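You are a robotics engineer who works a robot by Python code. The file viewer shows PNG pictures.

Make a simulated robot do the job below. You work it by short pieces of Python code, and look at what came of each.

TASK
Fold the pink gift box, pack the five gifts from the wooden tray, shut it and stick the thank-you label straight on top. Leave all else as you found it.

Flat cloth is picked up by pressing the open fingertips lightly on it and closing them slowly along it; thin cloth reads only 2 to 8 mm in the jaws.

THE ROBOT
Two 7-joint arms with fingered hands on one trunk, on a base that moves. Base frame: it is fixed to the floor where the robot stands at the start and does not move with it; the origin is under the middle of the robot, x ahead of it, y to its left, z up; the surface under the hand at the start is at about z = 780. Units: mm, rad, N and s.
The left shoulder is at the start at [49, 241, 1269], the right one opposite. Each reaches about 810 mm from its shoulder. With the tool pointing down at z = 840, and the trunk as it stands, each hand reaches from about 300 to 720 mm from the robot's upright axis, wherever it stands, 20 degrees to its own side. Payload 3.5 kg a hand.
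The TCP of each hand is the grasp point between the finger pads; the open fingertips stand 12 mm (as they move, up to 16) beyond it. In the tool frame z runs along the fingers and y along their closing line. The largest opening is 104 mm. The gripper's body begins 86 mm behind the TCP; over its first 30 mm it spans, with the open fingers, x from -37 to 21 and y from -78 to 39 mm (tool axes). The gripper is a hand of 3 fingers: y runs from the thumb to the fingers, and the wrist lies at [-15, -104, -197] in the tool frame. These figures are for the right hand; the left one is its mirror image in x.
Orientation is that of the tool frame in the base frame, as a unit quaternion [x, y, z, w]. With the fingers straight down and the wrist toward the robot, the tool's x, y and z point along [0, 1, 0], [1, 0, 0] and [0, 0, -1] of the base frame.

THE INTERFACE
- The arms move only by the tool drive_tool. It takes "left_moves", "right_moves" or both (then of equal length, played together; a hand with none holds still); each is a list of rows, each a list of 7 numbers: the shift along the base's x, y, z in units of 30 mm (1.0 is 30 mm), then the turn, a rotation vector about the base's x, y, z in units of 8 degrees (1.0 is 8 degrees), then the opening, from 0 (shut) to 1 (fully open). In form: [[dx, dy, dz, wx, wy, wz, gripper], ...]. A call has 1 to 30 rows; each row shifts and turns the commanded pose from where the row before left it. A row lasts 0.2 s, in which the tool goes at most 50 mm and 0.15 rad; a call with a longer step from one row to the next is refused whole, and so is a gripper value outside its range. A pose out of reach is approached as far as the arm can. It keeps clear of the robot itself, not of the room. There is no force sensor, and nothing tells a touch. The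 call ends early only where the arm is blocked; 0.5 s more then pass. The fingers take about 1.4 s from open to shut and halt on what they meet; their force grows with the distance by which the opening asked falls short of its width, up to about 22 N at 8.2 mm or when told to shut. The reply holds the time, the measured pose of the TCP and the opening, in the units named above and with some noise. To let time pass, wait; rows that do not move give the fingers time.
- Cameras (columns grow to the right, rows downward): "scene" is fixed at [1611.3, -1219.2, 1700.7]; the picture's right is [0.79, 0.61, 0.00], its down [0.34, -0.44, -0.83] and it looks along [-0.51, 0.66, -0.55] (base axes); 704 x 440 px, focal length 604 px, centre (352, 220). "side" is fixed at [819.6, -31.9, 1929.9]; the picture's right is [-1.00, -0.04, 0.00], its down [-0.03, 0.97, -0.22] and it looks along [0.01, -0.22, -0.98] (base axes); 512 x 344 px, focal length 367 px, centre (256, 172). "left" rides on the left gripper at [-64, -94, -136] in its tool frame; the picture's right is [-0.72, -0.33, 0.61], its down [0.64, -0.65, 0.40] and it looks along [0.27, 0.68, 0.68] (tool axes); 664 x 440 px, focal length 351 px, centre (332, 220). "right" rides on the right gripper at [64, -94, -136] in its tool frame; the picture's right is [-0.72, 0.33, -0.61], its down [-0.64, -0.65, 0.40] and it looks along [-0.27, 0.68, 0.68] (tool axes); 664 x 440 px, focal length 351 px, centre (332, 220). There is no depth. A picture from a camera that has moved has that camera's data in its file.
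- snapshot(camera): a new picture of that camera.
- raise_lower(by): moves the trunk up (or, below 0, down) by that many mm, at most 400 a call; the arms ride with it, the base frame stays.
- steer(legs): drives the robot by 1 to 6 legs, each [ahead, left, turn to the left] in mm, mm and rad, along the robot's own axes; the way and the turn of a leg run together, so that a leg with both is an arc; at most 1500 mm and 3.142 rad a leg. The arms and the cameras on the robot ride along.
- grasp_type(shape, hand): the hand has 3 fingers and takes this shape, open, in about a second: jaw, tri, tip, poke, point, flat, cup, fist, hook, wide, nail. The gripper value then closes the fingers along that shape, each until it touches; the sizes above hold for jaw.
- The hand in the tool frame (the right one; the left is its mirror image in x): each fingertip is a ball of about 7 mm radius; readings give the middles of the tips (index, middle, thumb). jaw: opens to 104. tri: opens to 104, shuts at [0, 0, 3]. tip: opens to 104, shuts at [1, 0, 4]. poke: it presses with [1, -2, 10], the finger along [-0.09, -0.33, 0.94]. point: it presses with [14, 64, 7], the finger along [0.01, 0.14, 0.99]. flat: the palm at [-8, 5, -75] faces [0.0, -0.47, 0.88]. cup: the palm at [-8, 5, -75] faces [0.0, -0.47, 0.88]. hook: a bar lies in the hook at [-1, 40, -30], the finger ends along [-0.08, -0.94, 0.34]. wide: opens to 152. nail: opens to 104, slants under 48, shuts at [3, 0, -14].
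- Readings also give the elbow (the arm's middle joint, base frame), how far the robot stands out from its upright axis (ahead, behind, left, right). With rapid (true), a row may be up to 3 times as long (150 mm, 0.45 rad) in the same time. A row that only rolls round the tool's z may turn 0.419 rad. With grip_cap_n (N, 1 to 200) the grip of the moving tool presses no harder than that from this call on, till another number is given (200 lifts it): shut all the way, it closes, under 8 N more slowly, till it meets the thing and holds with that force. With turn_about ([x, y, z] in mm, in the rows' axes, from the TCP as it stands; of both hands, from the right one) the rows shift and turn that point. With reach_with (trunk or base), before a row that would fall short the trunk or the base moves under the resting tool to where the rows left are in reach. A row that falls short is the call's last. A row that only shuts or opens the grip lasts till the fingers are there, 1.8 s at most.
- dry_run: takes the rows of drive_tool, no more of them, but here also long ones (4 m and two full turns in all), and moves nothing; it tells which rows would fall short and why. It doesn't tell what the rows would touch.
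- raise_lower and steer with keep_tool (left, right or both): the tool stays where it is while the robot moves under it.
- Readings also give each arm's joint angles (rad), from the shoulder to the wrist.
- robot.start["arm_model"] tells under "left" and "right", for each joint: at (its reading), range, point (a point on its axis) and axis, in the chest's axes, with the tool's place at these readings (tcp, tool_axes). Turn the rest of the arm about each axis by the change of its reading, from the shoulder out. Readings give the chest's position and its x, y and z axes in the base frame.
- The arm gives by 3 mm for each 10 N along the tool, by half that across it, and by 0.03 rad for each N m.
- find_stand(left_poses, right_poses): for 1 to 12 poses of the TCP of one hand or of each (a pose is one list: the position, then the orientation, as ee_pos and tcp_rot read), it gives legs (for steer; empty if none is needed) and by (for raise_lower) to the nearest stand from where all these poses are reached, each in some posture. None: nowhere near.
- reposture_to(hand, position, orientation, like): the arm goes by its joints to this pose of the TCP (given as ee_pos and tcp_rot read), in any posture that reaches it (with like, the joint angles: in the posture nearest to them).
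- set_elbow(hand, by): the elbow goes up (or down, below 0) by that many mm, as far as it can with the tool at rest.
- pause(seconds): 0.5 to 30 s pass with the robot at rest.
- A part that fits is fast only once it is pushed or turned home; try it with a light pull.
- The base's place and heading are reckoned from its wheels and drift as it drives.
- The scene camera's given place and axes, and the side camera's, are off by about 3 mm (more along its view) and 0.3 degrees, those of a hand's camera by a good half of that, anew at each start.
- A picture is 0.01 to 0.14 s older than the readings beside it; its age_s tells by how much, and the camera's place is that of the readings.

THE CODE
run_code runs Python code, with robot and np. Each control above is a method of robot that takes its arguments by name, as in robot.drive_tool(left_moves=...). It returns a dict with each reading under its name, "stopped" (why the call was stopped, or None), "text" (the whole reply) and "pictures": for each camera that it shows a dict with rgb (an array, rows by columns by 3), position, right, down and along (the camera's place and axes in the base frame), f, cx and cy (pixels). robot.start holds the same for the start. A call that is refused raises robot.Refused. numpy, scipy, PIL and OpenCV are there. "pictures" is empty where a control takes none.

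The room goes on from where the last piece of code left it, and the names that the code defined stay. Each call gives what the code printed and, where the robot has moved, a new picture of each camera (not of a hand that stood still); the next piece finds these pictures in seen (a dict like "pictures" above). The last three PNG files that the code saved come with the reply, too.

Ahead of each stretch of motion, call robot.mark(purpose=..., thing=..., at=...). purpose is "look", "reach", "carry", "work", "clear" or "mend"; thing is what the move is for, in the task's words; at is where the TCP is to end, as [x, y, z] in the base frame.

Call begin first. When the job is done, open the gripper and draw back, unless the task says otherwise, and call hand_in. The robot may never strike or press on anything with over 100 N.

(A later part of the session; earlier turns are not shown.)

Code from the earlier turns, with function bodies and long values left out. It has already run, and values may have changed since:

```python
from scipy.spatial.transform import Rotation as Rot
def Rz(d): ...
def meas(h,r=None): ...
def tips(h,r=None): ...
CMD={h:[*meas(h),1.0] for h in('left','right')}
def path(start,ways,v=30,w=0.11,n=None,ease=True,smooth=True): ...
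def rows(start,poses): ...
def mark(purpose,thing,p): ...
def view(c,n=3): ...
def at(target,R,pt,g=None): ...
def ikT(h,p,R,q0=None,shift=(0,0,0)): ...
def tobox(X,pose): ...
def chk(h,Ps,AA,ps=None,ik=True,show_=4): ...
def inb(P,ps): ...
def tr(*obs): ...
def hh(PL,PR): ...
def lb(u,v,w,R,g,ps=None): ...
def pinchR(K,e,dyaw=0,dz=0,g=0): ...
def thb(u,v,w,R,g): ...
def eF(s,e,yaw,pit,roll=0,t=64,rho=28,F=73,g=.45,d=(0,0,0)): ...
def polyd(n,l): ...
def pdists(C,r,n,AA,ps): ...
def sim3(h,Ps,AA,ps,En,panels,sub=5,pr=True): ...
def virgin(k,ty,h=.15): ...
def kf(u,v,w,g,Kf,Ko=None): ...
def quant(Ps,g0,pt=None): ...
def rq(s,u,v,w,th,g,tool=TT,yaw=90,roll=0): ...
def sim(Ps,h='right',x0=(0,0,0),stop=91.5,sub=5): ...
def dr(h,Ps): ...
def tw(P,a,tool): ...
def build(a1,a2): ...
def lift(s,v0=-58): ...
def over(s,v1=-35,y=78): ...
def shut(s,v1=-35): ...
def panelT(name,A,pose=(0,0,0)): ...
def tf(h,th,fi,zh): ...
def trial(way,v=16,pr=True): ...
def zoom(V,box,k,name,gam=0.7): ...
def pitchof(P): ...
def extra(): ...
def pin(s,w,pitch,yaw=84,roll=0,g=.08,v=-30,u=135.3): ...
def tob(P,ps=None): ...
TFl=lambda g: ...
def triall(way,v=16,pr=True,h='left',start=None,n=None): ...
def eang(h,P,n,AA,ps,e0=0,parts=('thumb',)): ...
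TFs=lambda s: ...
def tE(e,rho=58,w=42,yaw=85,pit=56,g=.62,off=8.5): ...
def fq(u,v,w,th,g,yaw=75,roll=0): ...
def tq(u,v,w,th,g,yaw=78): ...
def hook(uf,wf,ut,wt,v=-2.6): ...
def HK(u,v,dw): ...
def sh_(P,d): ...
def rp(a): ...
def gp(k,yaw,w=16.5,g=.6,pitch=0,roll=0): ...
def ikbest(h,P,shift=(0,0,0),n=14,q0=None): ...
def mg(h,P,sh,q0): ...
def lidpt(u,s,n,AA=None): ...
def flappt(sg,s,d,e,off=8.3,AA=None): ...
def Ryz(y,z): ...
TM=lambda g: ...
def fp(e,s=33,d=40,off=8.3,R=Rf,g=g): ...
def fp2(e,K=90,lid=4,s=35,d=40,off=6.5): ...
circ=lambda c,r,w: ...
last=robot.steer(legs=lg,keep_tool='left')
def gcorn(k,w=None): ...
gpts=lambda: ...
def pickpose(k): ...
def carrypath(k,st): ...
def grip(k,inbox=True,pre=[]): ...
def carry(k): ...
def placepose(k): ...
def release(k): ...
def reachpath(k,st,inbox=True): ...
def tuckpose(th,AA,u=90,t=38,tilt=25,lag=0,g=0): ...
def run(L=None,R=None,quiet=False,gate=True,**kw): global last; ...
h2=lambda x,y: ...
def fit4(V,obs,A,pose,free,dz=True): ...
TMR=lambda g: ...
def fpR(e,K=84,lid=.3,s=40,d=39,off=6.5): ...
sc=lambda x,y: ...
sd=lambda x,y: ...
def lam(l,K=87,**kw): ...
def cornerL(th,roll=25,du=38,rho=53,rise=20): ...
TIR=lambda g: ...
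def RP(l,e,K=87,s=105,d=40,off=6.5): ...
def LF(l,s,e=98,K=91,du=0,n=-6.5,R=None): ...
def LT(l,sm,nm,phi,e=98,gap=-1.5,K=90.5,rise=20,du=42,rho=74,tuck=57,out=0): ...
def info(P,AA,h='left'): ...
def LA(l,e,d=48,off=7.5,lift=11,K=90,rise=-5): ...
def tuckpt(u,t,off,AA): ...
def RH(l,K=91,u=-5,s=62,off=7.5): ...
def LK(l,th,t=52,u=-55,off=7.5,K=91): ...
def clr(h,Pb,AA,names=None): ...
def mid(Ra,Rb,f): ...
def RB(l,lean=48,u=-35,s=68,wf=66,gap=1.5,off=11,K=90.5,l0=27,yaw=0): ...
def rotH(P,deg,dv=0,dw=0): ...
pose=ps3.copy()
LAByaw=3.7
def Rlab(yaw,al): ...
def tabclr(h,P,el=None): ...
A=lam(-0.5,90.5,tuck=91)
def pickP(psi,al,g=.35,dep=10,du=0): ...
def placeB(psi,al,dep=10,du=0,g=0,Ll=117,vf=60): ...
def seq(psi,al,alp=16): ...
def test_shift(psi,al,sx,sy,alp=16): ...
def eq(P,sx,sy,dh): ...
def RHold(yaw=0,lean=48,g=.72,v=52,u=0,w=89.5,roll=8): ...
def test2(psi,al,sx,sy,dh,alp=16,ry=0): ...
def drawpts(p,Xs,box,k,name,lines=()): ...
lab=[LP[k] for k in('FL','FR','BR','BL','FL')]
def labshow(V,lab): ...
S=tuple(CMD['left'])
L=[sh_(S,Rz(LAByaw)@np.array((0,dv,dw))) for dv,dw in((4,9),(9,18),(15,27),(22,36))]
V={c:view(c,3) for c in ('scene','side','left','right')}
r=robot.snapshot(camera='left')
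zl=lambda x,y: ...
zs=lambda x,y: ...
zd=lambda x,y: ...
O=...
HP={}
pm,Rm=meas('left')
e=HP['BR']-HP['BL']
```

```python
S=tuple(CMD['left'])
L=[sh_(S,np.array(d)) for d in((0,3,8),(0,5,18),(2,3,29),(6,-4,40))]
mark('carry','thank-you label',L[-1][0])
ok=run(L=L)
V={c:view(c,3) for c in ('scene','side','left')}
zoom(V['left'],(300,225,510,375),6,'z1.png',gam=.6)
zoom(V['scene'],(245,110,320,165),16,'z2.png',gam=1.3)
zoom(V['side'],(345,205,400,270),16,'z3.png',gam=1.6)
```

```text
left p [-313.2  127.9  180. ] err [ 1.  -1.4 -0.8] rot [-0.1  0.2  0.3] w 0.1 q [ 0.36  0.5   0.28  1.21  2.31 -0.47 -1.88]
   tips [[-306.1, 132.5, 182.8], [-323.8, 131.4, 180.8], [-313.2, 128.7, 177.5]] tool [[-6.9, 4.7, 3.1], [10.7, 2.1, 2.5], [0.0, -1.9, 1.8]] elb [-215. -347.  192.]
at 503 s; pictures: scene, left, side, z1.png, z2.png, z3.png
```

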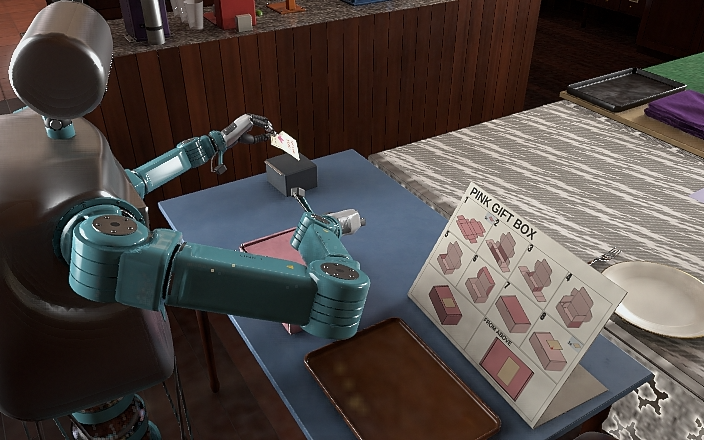

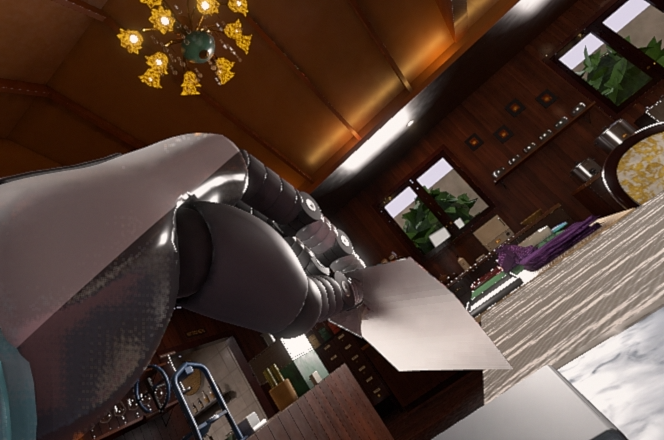

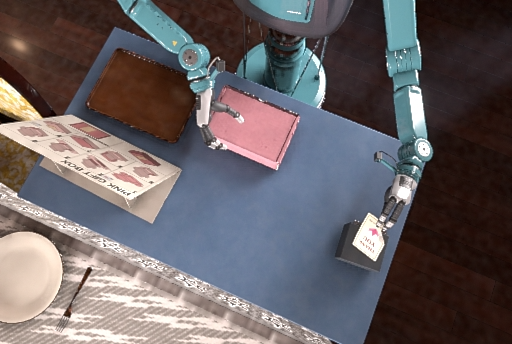

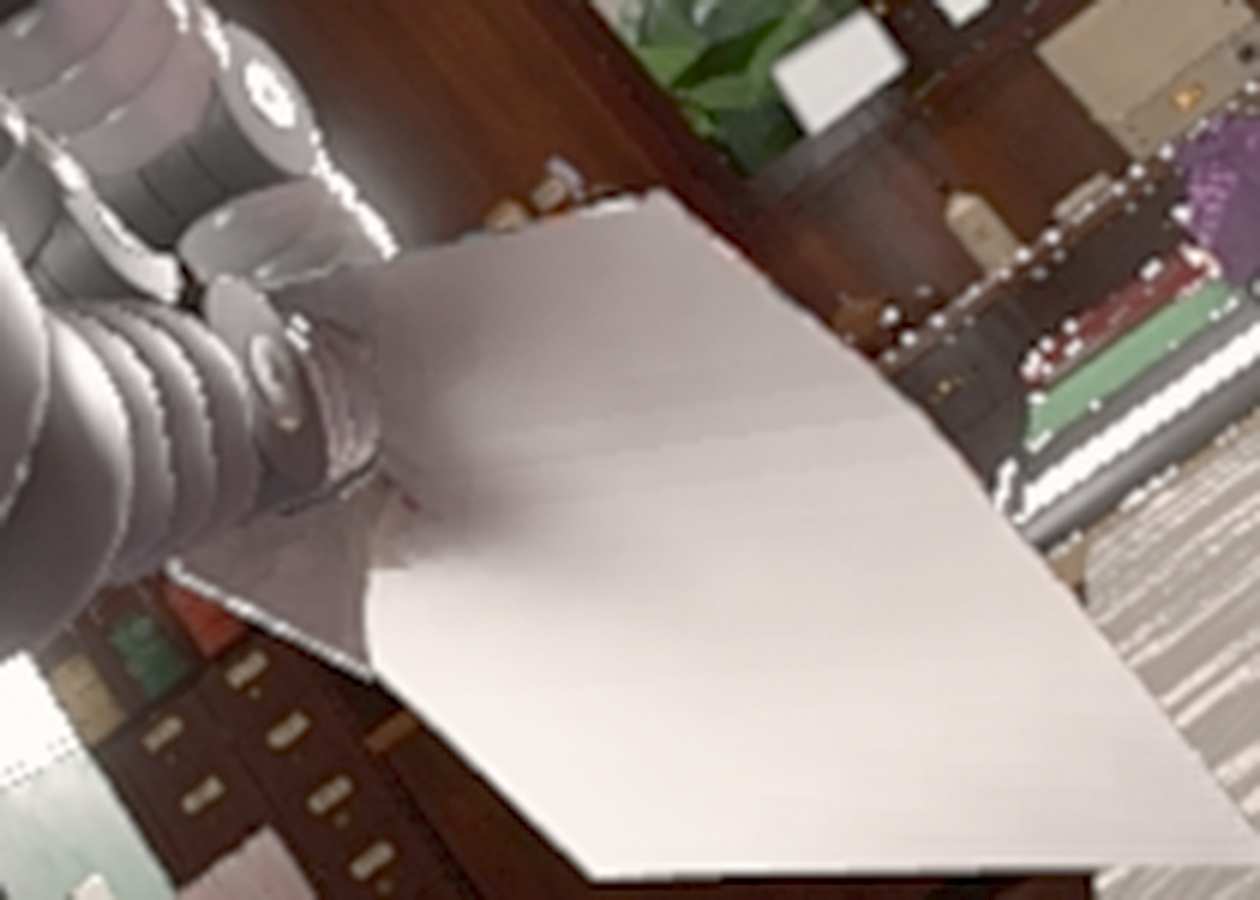

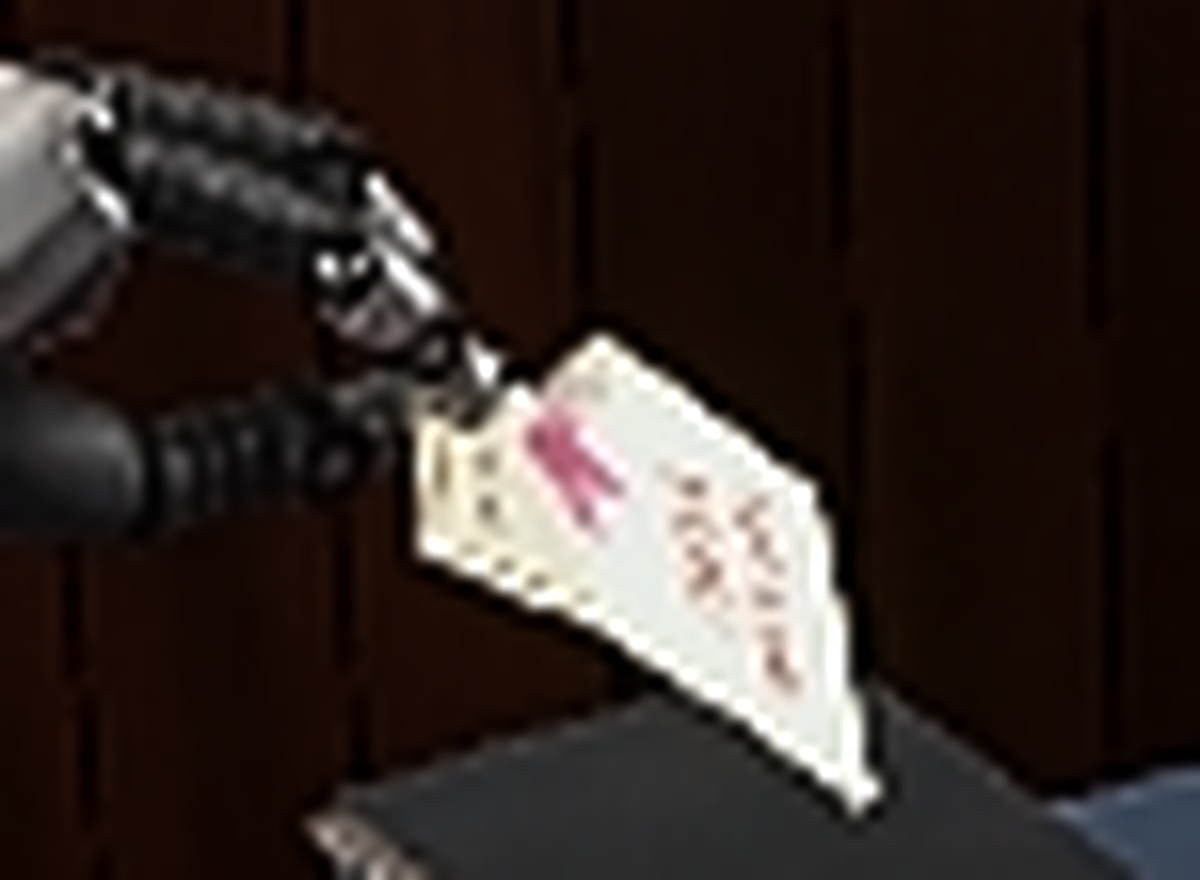

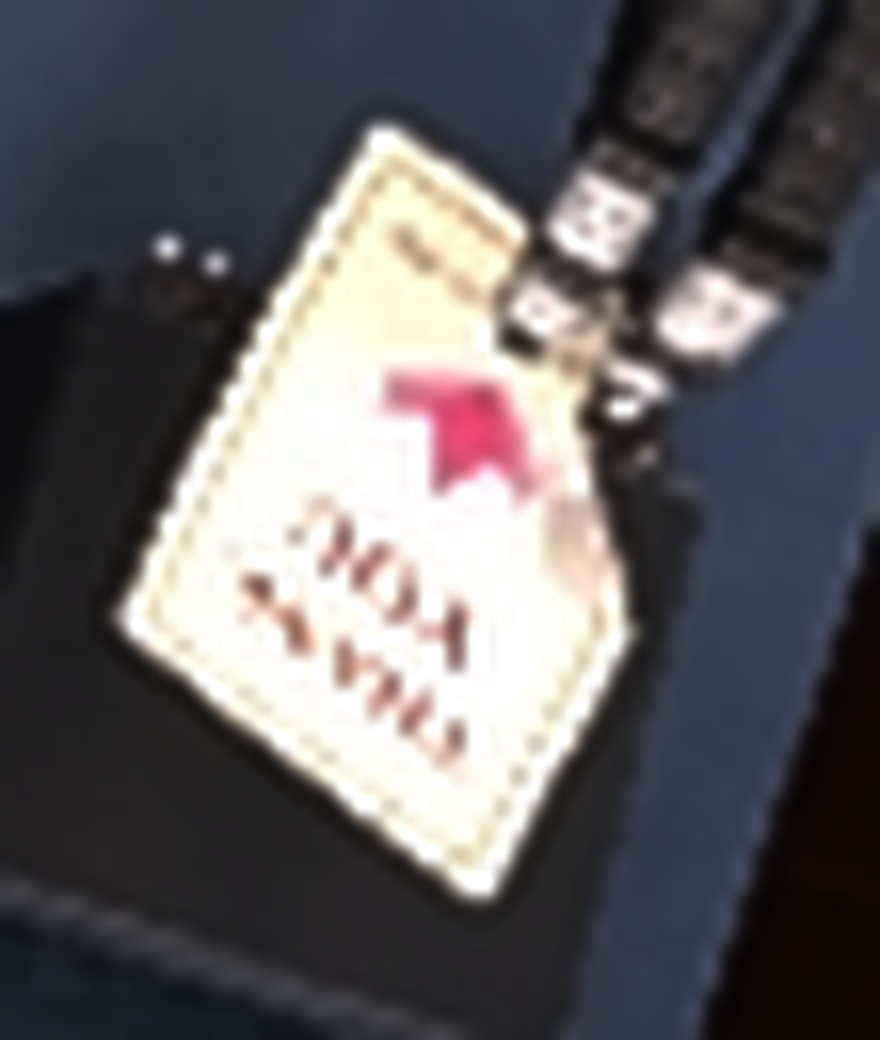

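```python
S=tuple(CMD['left'])
L=[sh_(S,np.array(d)) for d in((2,-3,2),(5,-7,4),(8,-11,5))]
mark('carry','thank-you label',L[-1][0])
ok=run(L=L,grip_cap_n=4)
V={c:view(c,3) for c in ('scene','side','left')}
zoom(V['left'],(300,225,530,395),6,'z1.png',gam=.6)
zoom(V['scene'],(245,110,320,165),16,'z2.png',gam=1.3)
zoom(V['side'],(345,200,400,265),16,'z3.png',gam=1.6)
```

```text
left p [-305.5  118.1  185.6] err [ 0.7 -0.2 -0.2] rot [-0.1  0.2  0.3] w 0.1 q [ 0.3   0.5   0.28  1.31  2.3  -0.43 -1.84]
   tips [[-299.5, 123.0, 189.3], [-315.8, 124.4, 186.9], [-306.2, 118.7, 178.9]] tool [[-5.8, 5.6, 3.0], [10.5, 3.7, 4.8], [0.7, -5.8, 3.5]] elb [-213. -361.  185.]
at 504 s; pictures: scene, left, side, z1.png, z2.png, z3.png
```

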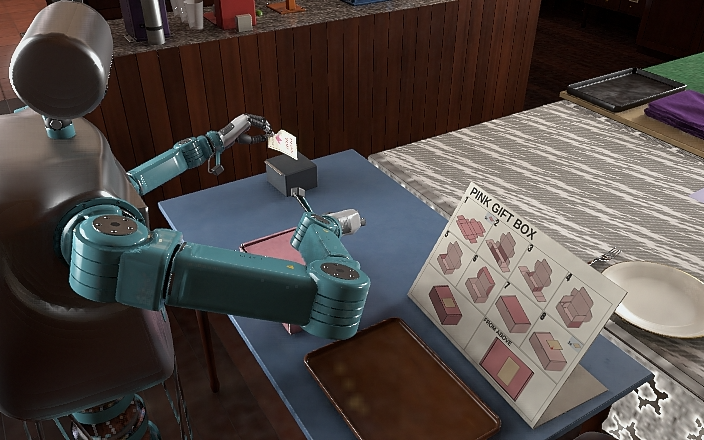

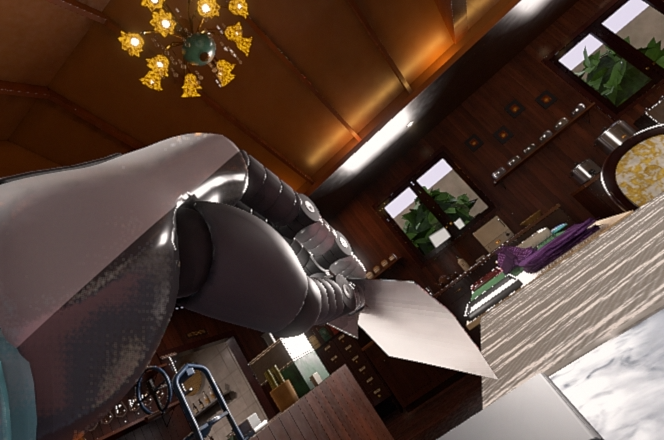

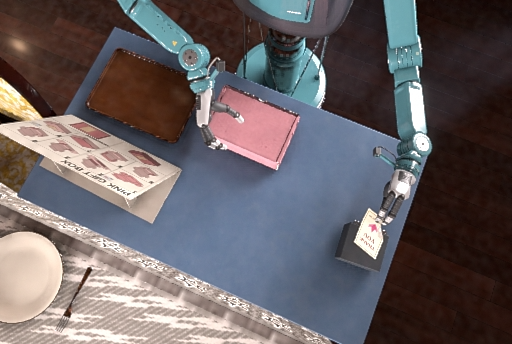

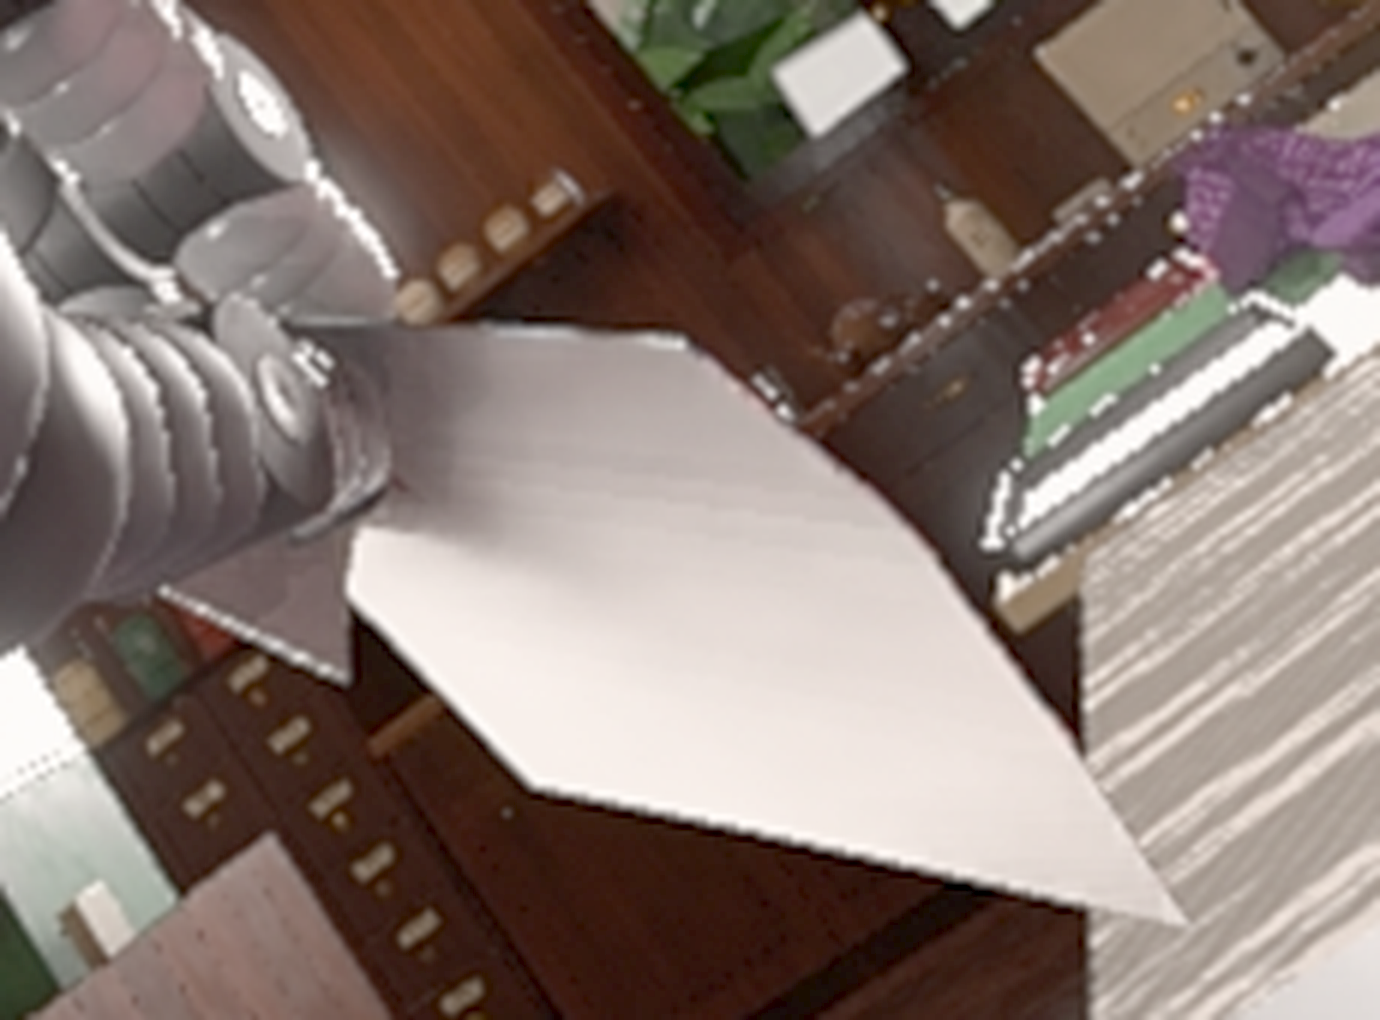

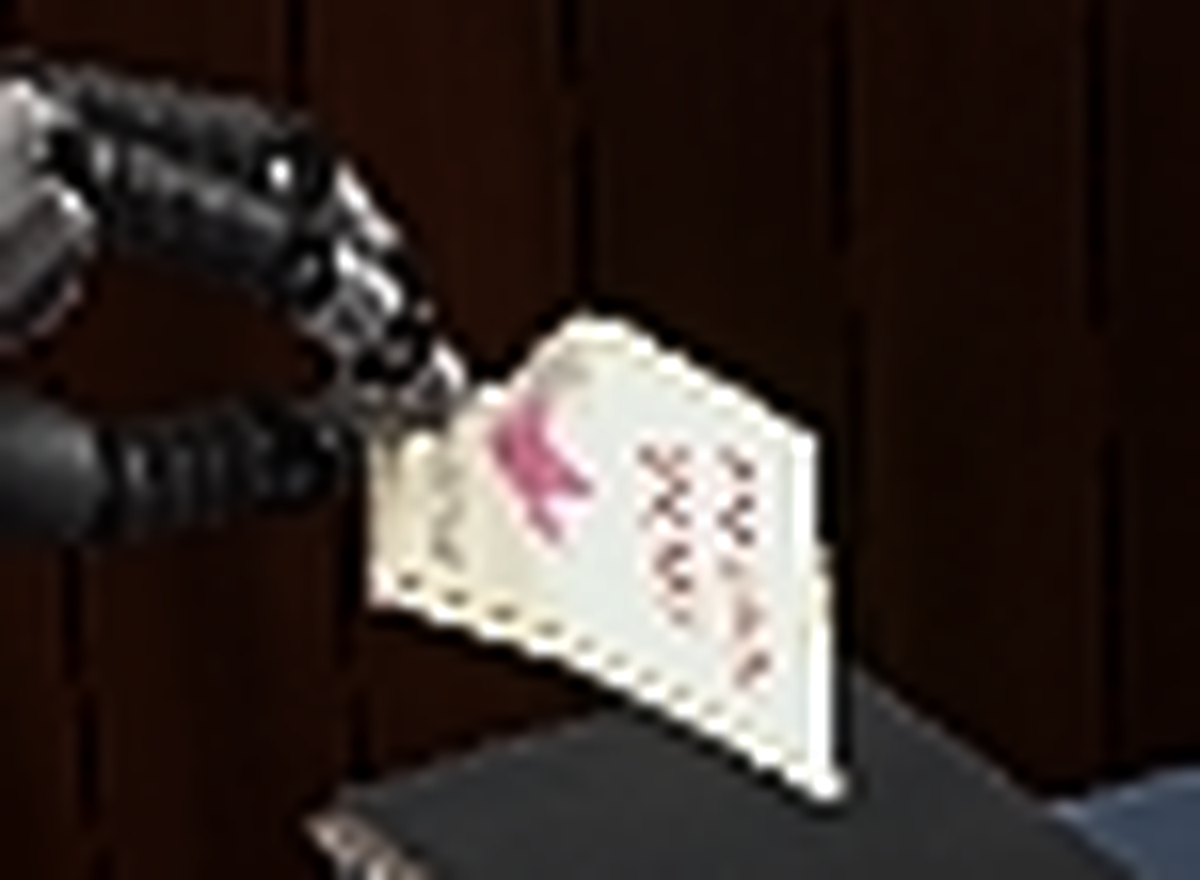

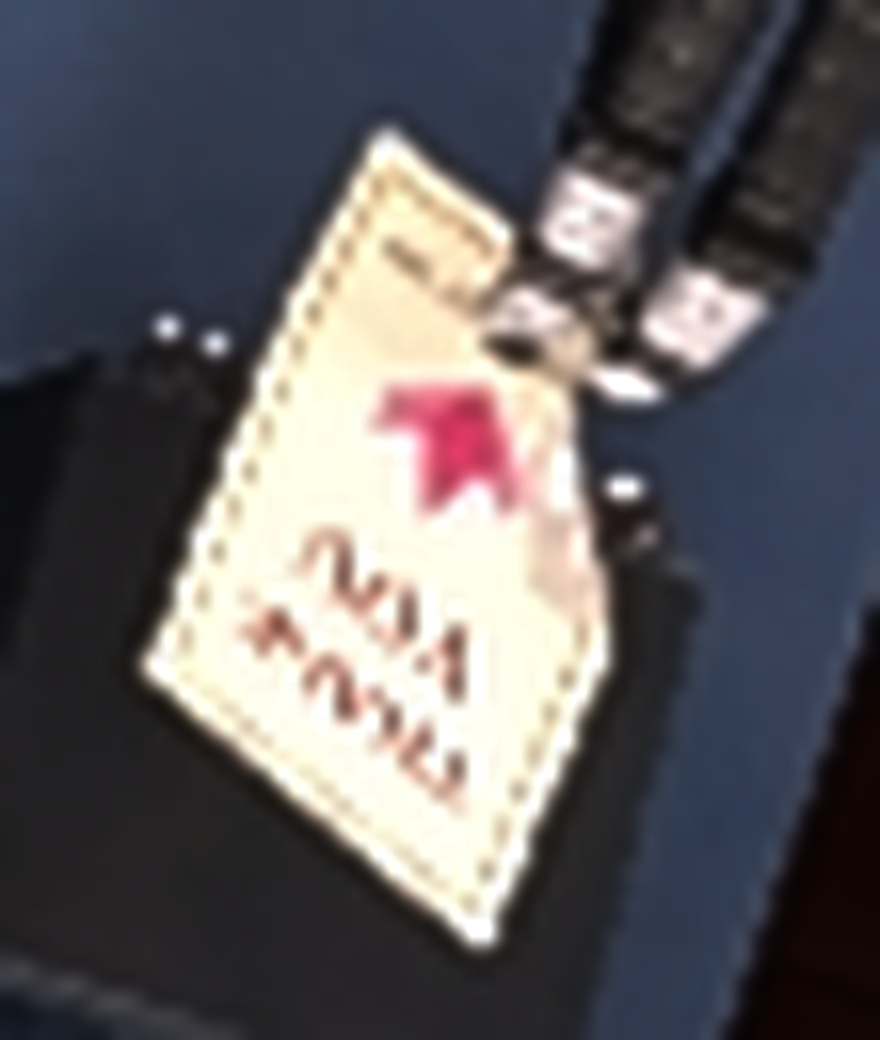

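```python
zl=lambda x,y:(300+x/6,225+y/6); zs=lambda x,y:(245+x/16,110+y/16); zd=lambda x,y:(345+x/16,200+y/16)
O={'FR':((688,340),(372,605),(388,125)),'BR':((1188,925),(840,805),(135,662)),'BL':((530,785),(818,435),(488,955)),'kink':((348,592),(595,312),(612,650))}
HP={}
for k,(a,b,c) in O.items():
    X,e=tr((V['left'],zl(*a)),(V['scene'],zs(*b)),(V['side'],zd(*c))); X2,e2=tr((V['scene'],zs(*b)),(V['side'],zd(*c))); HP[k]=X2; print(k,X.round(1),e,X2.round(1),e2)
pm,Rm=meas('left')
HT={k:((X-pm)@Rm) for k,X in HP.items()}; print({k:v.round(1) for k,v in HT.items()})
def labinfo(HP,ps=(0,0,0)):
    H={k:tobox(X,ps) for k,X in HP.items()}
    print({k:v.round(1).tolist() for k,v in H.items()})
    e=H['BR']-H['BL']; print('far edge len',np.linalg.norm(e).round(1),'yaw',np.degrees(np.arctan2(e[1],e[0])).round(1),'roll',np.degrees(np.arcsin(e[2]/np.linalg.norm(e))).round(1))
    for a,b in(('BR','FR'),('BL','kink')):
        if b in H:
            d=H[a]-H[b]; print(a,np.linalg.norm(d).round(1),'yaw',np.degrees(np.arctan2(-d[0],d[1])).round(1),'pitch',np.degrees(np.arcsin(d[2]/np.linalg.norm(d))).round(1))
labinfo(HP)
def labframe(HT):
    ex=HT['BR']-HT['BL']; ex/=np.linalg.norm(ex); ey=(HT['BR']-HT['FR'])/117+(HT['BL']-HT['kink'])/58; ey-=ex*(ey@ex); ey/=np.linalg.norm(ey); return (HT['BR']+HT['BL'])/2,np.c_[ex,ey,np.cross(ex,ey)]
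oL,FL_=labframe(HT); print(oL.round(1),FL_.round(2),'TCP in label frame',(-oL@FL_).round(1))
def layB(al,h=0,vf=60,g=0):
    Rl=Rot.from_euler('x',-al,degrees=True).as_matrix(); Rt=Rl@FL_.T; return (np.array([0,vf,80.5+h])-Rt@oL,Rt,g)
for al_ in (20,30,40):
    P=layB(al_); print(al_,P[0].round(),P[1].round(2).tolist(),'wrist',(P[0]+P[1]@[15,-104,-197]).round(),[(str(a),b,c) for (a,b),c in clr('left',P,A,['lid','F'])][:3])
    for st in((190,0,15),(240,0,15),(280,0,15),(240,-40,15),(280,-40,20)):
        Q=eq(inb(P,pose),*st); q,e,er,el=ikT('left',Q[0],Q[1]); print('   ',st,round(e),q.round(2))
```

```text
FR [-272.1   95.1  166.9] [0.2, 0.6, 3.1] [-275.2   94.9  165.4] [1.1, 0.7]
BR [-284.2  186.4   99.3] [0.2, 2.3, 2.0] [-282.3  186.2   98. ] [0.4, 0.2]
BL [-341.7  214.1  142.2] [0.1, 1.9, 1.4] [-343.4  214.1  139.8] [1.3, 0.9]
kink [-329.7  167.3  171.4] [0.7, 8.9, 8.2] [-333.3  165.5  180.7] [2.3, 1.5]
{'FR': array([-31.1, -27.8, -11. ]), 'BR': array([-21.1, -48.2, 100.4]), 'BL': array([ 41.1,   0.4, 105.2]), 'kink': array([29.5, 15.9, 43.8])}
{'FR': [-275.2, 94.9, 165.4], 'BR': [-282.3, 186.2, 98.0], 'BL': [-343.4, 214.1, 139.8], 'kink': [-333.3, 165.5, 180.7]}
far edge len 79.1 yaw -24.6 roll -31.9
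BR 113.7 yaw 4.4 pitch -36.3
BL 64.3 yaw 11.7 pitch -39.4
[ 10.  -23.9 102.8] [[-0.79  0.11 -0.61]
 [-0.61 -0.24  0.75]
 [-0.06  0.97  0.25]] TCP in label frame [  -0.6 -106.    -1.8]
20 [ -1. -40. 115.] [[-0.79, -0.61, -0.06], [-0.11, 0.04, 0.99], [-0.61, 0.79, -0.09]] wrist [  64. -241.   42.] [('thenar', 'F', 8), ('thumb', 'F', 14), ('thenar', 'lid', 15)]
    (190, 0, 15) 10 [-0.16 -0.37  0.09  1.54  2.83 -0.75 -2.49]
    (240, 0, 15) 0 [-0.11 -0.37  0.17  1.54  2.83 -0.73 -2.44]
    (280, 0, 15) 0 [-0.05 -0.37  0.31  1.53  2.68 -0.73 -2.25]
    (240, -40, 15) 2 [ 0.02 -0.37  0.19  1.41  2.83 -0.73 -2.47]
    (280, -40, 20) 0 [ 0.11 -0.37  0.25  1.33  2.68 -0.73 -2.33]
30 [ -1. -33. 132.] [[-0.79, -0.61, -0.06], [-0.21, 0.17, 0.96], [-0.58, 0.77, -0.26]] wrist [  64. -243.   95.] []
    (190, 0, 15) 10 [-0.23 -0.37 -0.    1.77  2.83 -0.43 -2.56]
    (240, 0, 15) 0 [-0.18 -0.37  0.09  1.77  2.8  -0.39 -2.48]
    (280, 0, 15) 0 [-0.12 -0.37  0.22  1.77  2.5  -0.4  -2.15]
    (240, -40, 15) 3 [-0.05 -0.37  0.09  1.66  2.83 -0.37 -2.58]
    (280, -40, 20) 0 [ 0.05 -0.37  0.15  1.58  2.56 -0.38 -2.27]
40 [ -1. -22. 147.] [[-0.79, -0.61, -0.06], [-0.31, 0.3, 0.9], [-0.54, 0.73, -0.43]] wrist [  64. -236.  148.] []
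    (190, 0, 15) 13 [-0.24 -0.37 -0.09  1.95  2.83 -0.08 -2.97]
    (240, 0, 15) 0 [-0.18 -0.37  0.02  1.95  2.43 -0.05 -2.21]
    (280, 0, 15) 0 [-0.11  0.11 -0.21  1.95  1.71  0.38 -1.13]
    (240, -40, 15) 3 [-0.05 -0.37  0.03  1.84  2.83 -0.03 -2.63]
    (280, -40, 20) 0 [ 0.11  0.09 -0.34  1.75  1.74  0.4  -1.14]
at 504 s; pictures: none, as the robot has not moved
```

```python
def layB(al,ro=0,h=0,vf=60,g=0,du=0):
    Rl=Rot.from_euler('x',-al,degrees=True).as_matrix()@Rot.from_euler('y',ro,degrees=True).as_matrix(); Rt=Rl@FL_.T
    br=Rt@HT['BR']; return (np.array([38+du,vf,80.5+h])-br,Rt,g)
def RH2(yaw=0,lean=25,g=.3,v=50,w=89,roll=0):
    "thumb on the right, fingers on the left of the label's far end"
    z=np.array([0,np.sin(np.radians(lean)),-np.cos(np.radians(lean))]); y=np.array([-1.,0,0]); R_=Rz(yaw)@np.c_[np.cross(y,z),y,z]
    return at((0,v,w),R_,[6,0,3.5],g)
def test3(st,ro,al1=36,al2=26):
    S=tuple(CMD['left'])
    Q1=eq(inb(layB(al1,ro,30),pose),*st); Q2=eq(inb(layB(al1,ro,0),pose),*st); P3=layB(al2,ro*.5,0); Q3=eq(inb(P3,pose),*st)
    ret=[eq(inb(sh_(P3,d),pose),*st) for d in((0,-25,0),(-10,-50,10),(-40,-60,40))]
    ca=path(S,[((S[0]+Q1[0])/2+[0,10,20],mid(S[1],Q1[1],.5),0),Q1],v=40,w=.12); Ps=ca+[Q2,Q3]+ret
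    q=None;o=[]
    for P in Ps: q,e,er,el=ikT('left',P[0],P[1],q); o.append(q)
    t=robot.dry_run(left_moves=rows(CMD['left'],Ps))['text']
    H=eq(inb(RH2(),pose),*st); q2,e2,_,_=ikT('right',H[0],H[1])
    print(st,ro,len(ca),o[len(ca)].round(2),o[len(ca)+1].round(2),t.split('\n')[0][:110],'| R',round(e2),q2.round(1))
for ro in (10,20):
    print(layB(36,ro)[0].round(),layB(26,ro*.5)[0].round(),(layB(26,ro*.5)[0]+layB(26,ro*.5)[1]@[15,-104,-197]).round())
    for st in((230,0,15),(270,0,15),(270,0,25),(310,0,20),(310,0,30),(270,-30,25)): test3(st,ro)
```

```text
[ -2. -23. 147.] [ -2. -35. 128.] [  50. -244.   73.]
(230, 0, 15) 10 10 [-0.1   0.18 -0.36  1.88  1.26  0.43 -0.75] [-0.01  0.3  -0.57  1.68  1.09  0.83 -0.38] every row is in reach | R 0 [ 1.3 -0.1 -1.6  1.   0.9 -0.7 -0.1]
(270, 0, 15) 10 9 [-0.09  0.23 -0.27  1.87  1.23  0.37 -0.65] [-0.02  0.35 -0.48  1.68  1.08  0.78 -0.29] every row is in reach | R 0 [ 1.3 -0.3 -1.6  0.7  1.  -0.7 -0.2]
(270, 0, 25) 10 12 [ 0.05  0.13 -0.38  1.74  1.09  0.27 -0.55] [ 0.15  0.27 -0.64  1.55  1.04  0.73 -0.25] every row is in reach | R 0 [ 1.4  0.  -1.6  1.1  0.8 -0.7  0.1]
(310, 0, 20) 10 9 [ 0.03  0.3  -0.32  1.78  1.23  0.34 -0.54] [ 0.09  0.39 -0.52  1.59  1.07  0.74 -0.19] every row is in reach | R 0 [ 1.3 -0.4 -1.5  0.5  1.  -0.6 -0.3]
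(310, 0, 30) 10 12 [ 0.21  0.23 -0.49  1.63  1.17  0.3  -0.49] [ 0.29  0.31 -0.72  1.44  1.06  0.71 -0.15] every row is in reach | R 0 [ 1.4  0.  -1.6  1.   0.8 -0.7  0.1]
(270, -30, 25) 10 12 [ 0.16  0.12 -0.42  1.64  1.14  0.3  -0.59] [ 0.25  0.24 -0.69  1.44  1.08  0.75 -0.26] every row is in reach | R 0 [ 1.4  0.  -1.6  1.   0.9 -0.7 -0. ]
[ -0. -19. 153.] [ -2. -33. 132.] [  38. -245.   72.]
(230, 0, 15) 20 10 [-0.03  0.34 -0.43  1.88  1.25  0.43 -0.73] [ 0.02  0.36 -0.6   1.68  1.08  0.83 -0.39] every row is in reach | R 0 [ 1.3 -0.1 -1.6  1.   0.9 -0.7 -0.1]
(270, 0, 15) 20 9 [-0.09 -0.17  0.15  1.86  2.01 -0.36 -1.77] [-0.07 -0.37  0.32  1.67  2.36 -0.65 -2.1 ] left hand would fall short: row 11, 12, 13 (row 11: the arm would meet the robot's body; short by 25.0 mm and  | R 0 [ 1.3 -0.3 -1.6  0.7  1.  -0.7 -0.2]
(270, 0, 25) 20 12 [ 0.02 -0.16 -0.02  1.73  1.98 -0.35 -1.78] [ 0.01 -0.37  0.17  1.54  2.32 -0.65 -2.12] left hand would fall short: row 14, 15, 16 (row 14: the arm would meet the robot's body; short by 25.0 mm and  | R 0 [ 1.4  0.  -1.6  1.1  0.8 -0.7  0.1]
(310, 0, 20) 20 9 [ 0.02 -0.1   0.14  1.75  1.96 -0.4  -1.67] [ 0.04 -0.32  0.33  1.58  2.26 -0.67 -1.98] left hand would fall short: row 11 (row 11: the arm would meet the robot's body; short by 17.0 mm and 0.175 ra | R 0 [ 1.3 -0.4 -1.5  0.5  1.  -0.6 -0.3]
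(310, 0, 30) 20 12 [ 0.14 -0.12 -0.03  1.6   1.96 -0.4  -1.7 ] [ 0.12 -0.33  0.18  1.43  2.25 -0.67 -2.03] left hand would fall short: row 14 (row 14: the arm would meet the robot's body; short by 18.0 mm and 0.175 ra | R 0 [ 1.4  0.  -1.6  1.   0.8 -0.7  0.1]
(270, -30, 25) 20 12 [ 0.11 -0.19 -0.02  1.62  2.   -0.35 -1.83] [ 0.1  -0.37  0.17  1.43  2.36 -0.63 -2.19] left hand would fall short: row 13, 14, 15, 16, 17 (row 13: the arm would meet the robot's body; short by 5.0  | R 0 [ 1.4  0.  -1.6  1.   0.9 -0.7 -0. ]
at 504 s; pictures: scene, side
```

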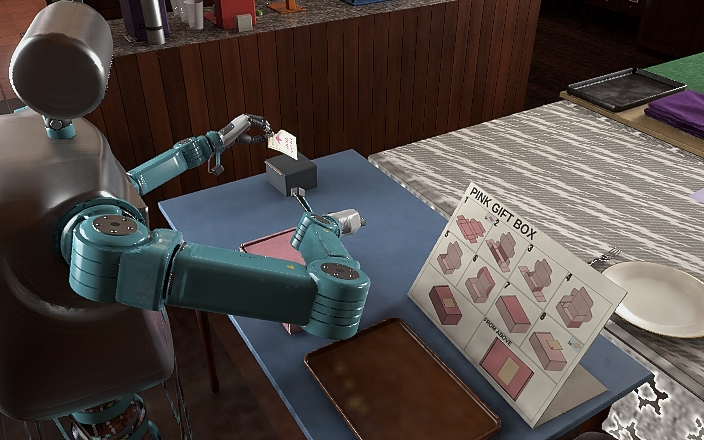

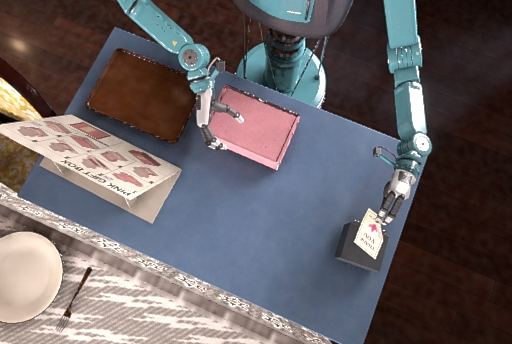

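```python
qb=np.array([-0.1,0.2,-0.4,1.85,1.2,0.5,-0.7])
def test4(st,ro,al1=36,al2=26,via=46,pr=False):
    S=tuple(CMD['left'])
    Q0=eq(inb(layB(via,ro+5,25,du=-150,vf=40),pose),*st)
    Q1=eq(inb(layB(al1,ro,30),pose),*st); Q2=eq(inb(layB(al1,ro,0),pose),*st); P3=layB(al2,ro*.5,0); Q3=eq(inb(P3,pose),*st)
    ret=[eq(inb(sh_(P3,d),pose),*st) for d in((0,-25,0),(-10,-50,10),(-40,-60,40))]
    ca=path(S,[Q0,Q1],v=40,w=.1); Ps=ca+[Q2,Q3]+ret
    q=None;o=[];E=[]
    for P in Ps: q,e,er,el=ikT('left',P[0],P[1],q); o.append(q); E.append(round(e))
    t=robot.dry_run(left_moves=rows(CMD['left'],Ps))['text']
    print(st,ro,via,len(ca),max(E),o[len(ca)].round(2),o[len(ca)+1].round(2),t.split('\n')[0][:130])
    if pr:
        for x in o: print('    ',x.round(2))
for ro in (0,10):
    for st in((0,0,0),(100,0,0),(160,0,10)):
        P=eq(inb(layB(26,ro*.5),pose),*st); q,e,er,el=ikT('left',P[0],P[1],qb); print('branch',round(e),q.round(2),el.round())
        for via in (40,50): test4(st,ro,via=via)
```

```text
branch 0 [ 0.01 -0.05 -0.86  1.48  1.1   1.34 -0.68] [ -25. -446.  137.]
(0, 0, 0) 0 40 14 0 [ 0.03 -0.01 -0.91  1.68  1.35  1.3  -1.  ] [ 0.04 -0.03 -0.9   1.48  1.14  1.38 -0.7 ] every row is in reach
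(0, 0, 0) 0 50 14 0 [ 0.11  0.05 -1.01  1.68 -1.7  -1.4   2.12] [ 0.16  0.06 -1.08  1.48 -1.83 -1.53  2.39] every row is in reach
branch 0 [-0.13  0.13 -0.65  1.71  1.11  1.16 -0.59] [ -83. -485.  140.]
(100, 0, 0) 0 40 12 0 [-0.11  0.19 -0.7   1.91  1.42  1.12 -0.96] [-0.09  0.17 -0.71  1.71  1.17  1.22 -0.62] every row is in reach
(100, 0, 0) 0 50 12 0 [-0.02  0.27 -0.81  1.92 -1.64 -1.25  2.17] [ 0.06  0.31 -0.93  1.71 -1.78 -1.42  2.45] every row is in reach
branch 0 [-0.06  0.18 -0.64  1.69  1.13  1.   -0.51] [-100. -464.  138.]
(160, 0, 10) 0 40 12 0 [-0.05  0.22 -0.67  1.89  1.48  0.92 -0.92] [-0.01  0.24 -0.72  1.69  1.21  1.07 -0.55] every row is in reach
(160, 0, 10) 0 50 11 0 [ 0.05  0.33 -0.8   1.9  -1.56 -1.07  2.21] [ 0.16  0.39 -0.99  1.69 -1.71 -1.3   2.53] every row is in reach
branch 0 [ 0.   -0.01 -0.85  1.51  1.07  1.29 -0.72] [ -35. -448.  136.]
(0, 0, 0) 10 40 14 32 [-0.43 -0.37 -0.22  1.97  2.83 -0.34 -2.97] [-0.41 -0.37 -0.17  1.77  2.83 -0.68 -2.97] left hand would fall short: row 8, 9, 10, 11, 12, 13, 14, 15, 16, 17, 18, 19 (row 8: the arm would meet the robot's body; short by
(0, 0, 0) 10 50 14 0 [ 0.14  0.14 -1.03  1.75 -1.68 -1.31  2.02] [ 0.18  0.1  -1.1   1.51 -1.83 -1.5   2.33] every row is in reach
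branch 0 [-0.14  0.16 -0.64  1.73  1.07  1.11 -0.61] [ -93. -486.  141.]
(100, 0, 0) 10 40 12 24 [-0.39 -0.37 -0.06  1.99  2.83 -0.33 -2.97] [-0.35 -0.37  0.08  1.81  2.83 -0.62 -2.59] left hand would fall short: row 8, 9, 10, 11, 12, 13, 14, 15, 16, 17 (row 8: the arm would meet the robot's body; short by 27.0 mm
(100, 0, 0) 10 50 12 0 [-0.13  0.25 -0.66  1.95  1.38  0.98 -1.01] [-0.1   0.21 -0.7   1.73  1.14  1.17 -0.65] every row is in reach
branch 0 [-0.06  0.22 -0.64  1.7   1.09  0.96 -0.52] [-109. -463.  140.]
(160, 0, 10) 10 40 12 0 [-0.06  0.28 -0.63  1.91  1.43  0.78 -0.94] [-0.02  0.27 -0.71  1.7   1.17  1.02 -0.55] every row is in reach
(160, 0, 10) 10 50 11 0 [-0.24 -0.12 -0.26  1.91  0.78  0.35 -0.55] [-0.1   0.15 -0.55  1.7   0.99  0.88 -0.46] every row is in reach
at 504 s; pictures: scene, side
```

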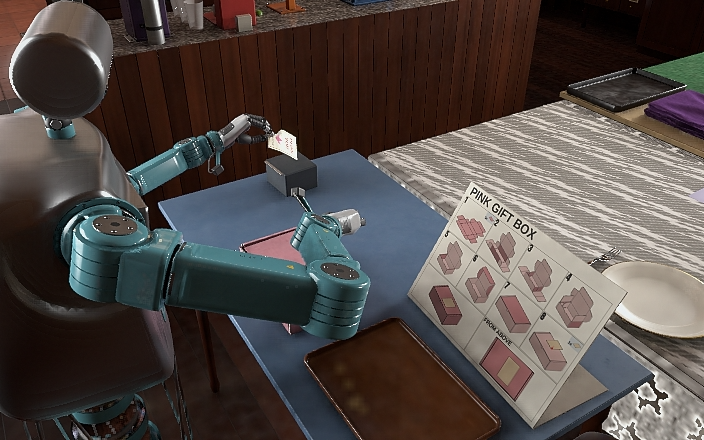

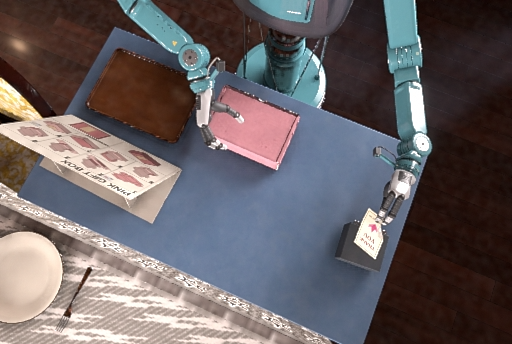

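```python
def carry(via,rv,du,hh_=30,al1=36,h1=28):
    S=tuple(CMD['left'])
    Q0=inb(layB(via,rv,hh_,du=du,vf=70),pose); Q1=inb(layB(al1,0,h1),pose)
    return path(S,[Q0,Q1],v=36,w=.1)
best=[]
for via in (36,40,44):
  for rv in (0,8,16):
    for du in (-150,-230,-300):
        Ps=carry(via,rv,du); q=None; o=[]; E=[]
        for P in Ps: q,e,er,el=ikT('left',P[0],P[1],q); o.append(q); E.append(e)
        o=np.array([last['left_joint angles']]+o); best.append((round(np.abs(np.diff(o,axis=0)).max(),2),via,rv,du,len(Ps),round(max(E)),o[-1].round(1).tolist()))
for b in sorted(best)[:8]: print(b)
_,via,rv,du,*_=sorted([b for b in best if b[5]==0 and b[6][5]>0])[0]; print(via,rv,du)
L=carry(via,rv,du); q=None
for P in L:
    q,e,er,el=ikT('left',P[0],P[1],q); print(P[0].round(),q.round(2),[round((P[0]+P[1]@HT[k])[2]) for k in('BR','BL')],hh(P,tuple(CMD['right']))[0])
chk('left',L,A); print(dr('left',L+[inb(layB(36,0,0),pose),inb(layB(24,0,0),pose)]))
print([ (tobox(L[-1][0]+L[-1][1]@HT[k],pose)).round() for k in HT], [tobox(t,pose).round() for t in tips('right')])
```

```text
(np.float64(0.55), 40, 16, -300, 16, 0, [0.0, -0.0, -0.9, 1.8, 1.4, 1.3, -1.1])
(np.float64(0.55), 40, 16, -230, 16, 0, [0.0, -0.0, -0.9, 1.8, 1.4, 1.3, -1.1])
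(np.float64(0.55), 44, 0, -300, 18, 0, [0.1, 0.0, -1.0, 1.8, -1.7, -1.4, 2.0])
(np.float64(0.58), 40, 8, -300, 16, 0, [0.0, -0.0, -0.9, 1.8, 1.4, 1.3, -1.1])
(np.float64(0.6), 36, 8, -300, 16, 47, [-0.4, -0.4, -0.2, 2.0, 2.8, -0.4, -3.0])
(np.float64(0.6), 40, 16, -150, 15, 0, [0.0, -0.0, -0.9, 1.8, 1.4, 1.3, -1.1])
(np.float64(0.66), 36, 16, -150, 16, 47, [-0.4, -0.4, -0.2, 2.0, 2.8, -0.4, -3.0])
(np.float64(0.72), 36, 16, -230, 16, 47, [-0.4, -0.4, -0.2, 2.0, 2.8, -0.4, -3.0])
40 16 -300
[-293.   97.  186.] [ 0.32  0.24  0.58  1.44  1.75 -0.62 -1.51] [99, 139] 353
[-278.   73.  186.] [ 0.24  0.16  0.61  1.59  1.68 -0.59 -1.4 ] [101, 137] 339
[-259.   47.  186.] [ 0.11  0.14  0.56  1.73  1.67 -0.48 -1.3 ] [102, 135] 324
[-238.   21.  186.] [-0.02  0.13  0.49  1.87  1.67 -0.34 -1.21] [104, 133] 309
[-214.   -1.  186.] [-0.15  0.14  0.4   1.99  1.65 -0.18 -1.11] [107, 131] 293
[-188.  -17.  186.] [-0.23  0.11  0.32  2.08  1.24 -0.06 -0.69] [109, 128] 274
[-159.  -25.  186.] [-0.25 -0.03  0.29  2.14  1.01 -0.07 -0.54] [111, 127] 253
[-128.  -31.  185.] [-0.28 -0.12  0.22  2.17  0.87 -0.04 -0.49] [112, 126] 232
[-96. -36. 184.] [-0.31 -0.21  0.14  2.19  0.87  0.02 -0.57] [113, 125] 212
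[-62. -41. 182.] [-0.35 -0.15 -0.04  2.18  1.28  0.22 -1.01] [113, 123] 189
[-28. -44. 180.] [-0.26  0.18 -0.4   2.15  1.51  0.73 -1.14] [113, 121] 158
[  6. -47. 178.] [-0.17  0.22 -0.59  2.1   1.51  0.94 -1.15] [112, 118] 127
[ 39. -49. 176.] [-0.1   0.18 -0.71  2.03  1.47  1.06 -1.15] [111, 115] 98
[ 70. -51. 173.] [-0.05  0.12 -0.8   1.95  1.43  1.15 -1.14] [110, 113] 73
[ 99. -51. 171.] [-0.    0.05 -0.87  1.87  1.4   1.22 -1.12] [109, 111] 53
[125. -51. 169.] [ 0.04 -0.01 -0.92  1.78  1.38  1.28 -1.1 ] [108, 108] 41
 chk left 16 ikerr 0 []
left hand would fall short: row 16 (row 16: the arm would meet the robot's body; short by 8.0 mm and 0.0 rad; another posture of the arm reaches the last pose; with reach
[array([ 40., -36., 170.]), array([ 38.,  60., 108.]), array([-41.,  60., 108.]), array([-38.,  10., 149.])] [array([ 20., 122., 176.]), array([ 29., 120., 162.]), array([ 13.,  32., 177.])]
at 504 s; pictures: scene, side
```

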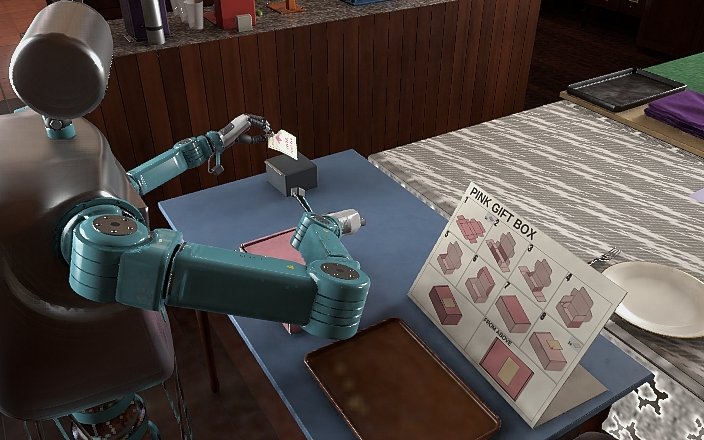

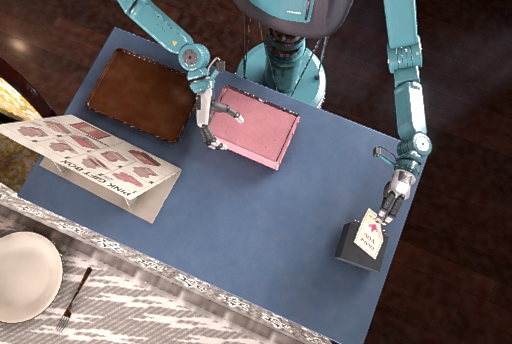

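```python
def carry2(st,via,rv,du,hh_=30,al1=36,h1=28,v=36):
    S=tuple(CMD['left'])
    Q0=eq(inb(layB(via,rv,hh_,du=du,vf=70),pose),*st); Q1=eq(inb(layB(al1,0,h1),pose),*st)
    return path(S,[Q0,Q1],v=v,w=.1)
for st in((0,0,0),(60,0,0),(120,0,0)):
  for via,rv,du in((40,16,-300),(42,8,-250),(44,8,-200),(46,0,-200)):
    Ps=carry2(st,via,rv,du); n=len(Ps)
    ex=[layB(36,0,14),layB(36,0,0),layB(36,-8,0,du=12),layB(30,-8,0,du=12,vf=50),layB(24,0,0),layB(20,0,0),sh_(layB(20,0,0),(0,-20,0)),sh_(layB(20,0,0),(-10,-40,5)),sh_(layB(20,0,0),(-40,-50,30))]
    Ps=Ps+[eq(inb(P,pose),*st) for P in ex]
    q=None;o=[]
    for P in Ps: q,e,er,el=ikT('left',P[0],P[1],q); o.append(q)
    o=np.array(o)
    print(st,via,rv,du,n,np.abs(np.diff(o,axis=0)).max().round(2),o[n].round(1),robot.dry_run(left_moves=rows(CMD['left'],Ps))['text'].split('\n')[0][:125])
```

```text
(0, 0, 0) 40 16 -300 16 0.5 [ 0.  -0.  -0.9  1.7  1.4  1.3 -1.1] left hand would fall short: row 16 (row 16: the arm would meet the robot's body; short by 8.0 mm and 0.0 rad; another posture
(0, 0, 0) 42 8 -250 16 1.69 [ 0.  -0.  -0.9  1.7  1.4  1.3 -1.1] left hand would fall short: row 19 (row 19: the arm would meet the robot's body; short by 6.0 mm and 0.07 rad; another postur
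(0, 0, 0) 44 8 -200 16 0.98 [ 0.1  0.  -1.   1.7 -1.7 -1.4  2.1] left hand would fall short: row 19 (row 19: the arm would meet the robot's body; short by 11.0 mm and 0.122 rad; another post
(0, 0, 0) 46 0 -200 16 0.65 [ 0.1  0.  -1.   1.7 -1.7 -1.4  2.1] left hand would fall short: row 19 (row 19: the arm would meet the robot's body; short by 7.0 mm and 0.07 rad; another postur
(60, 0, 0) 40 16 -300 15 0.48 [-0.1  0.1 -0.8  1.9  1.4  1.2 -1. ] every row is in reach
(60, 0, 0) 42 8 -250 15 0.8 [-0.1  0.1 -0.8  1.9  1.4  1.2 -1. ] every row is in reach
(60, 0, 0) 44 8 -200 14 2.33 [-0.1  0.1 -0.8  1.9  1.4  1.2 -1. ] every row is in reach
(60, 0, 0) 46 0 -200 15 0.64 [ 0.   0.2 -0.9  1.9 -1.7 -1.3  2.1] every row is in reach
(120, 0, 0) 40 16 -300 15 0.82 [-0.4 -0.4  0.   2.1  2.8 -0.3 -2.7] every row is in reach
(120, 0, 0) 42 8 -250 15 0.74 [-0.1  0.2 -0.6  2.   1.5  1.1 -1. ] every row is in reach
(120, 0, 0) 44 8 -200 13 1.55 [-0.1  0.2 -0.7  2.   1.5  1.1 -1. ] every row is in reach
(120, 0, 0) 46 0 -200 15 0.45 [-0.1  0.3 -0.8  2.  -1.6 -1.2  2.1] every row is in reach
at 504 s; pictures: scene, side
```

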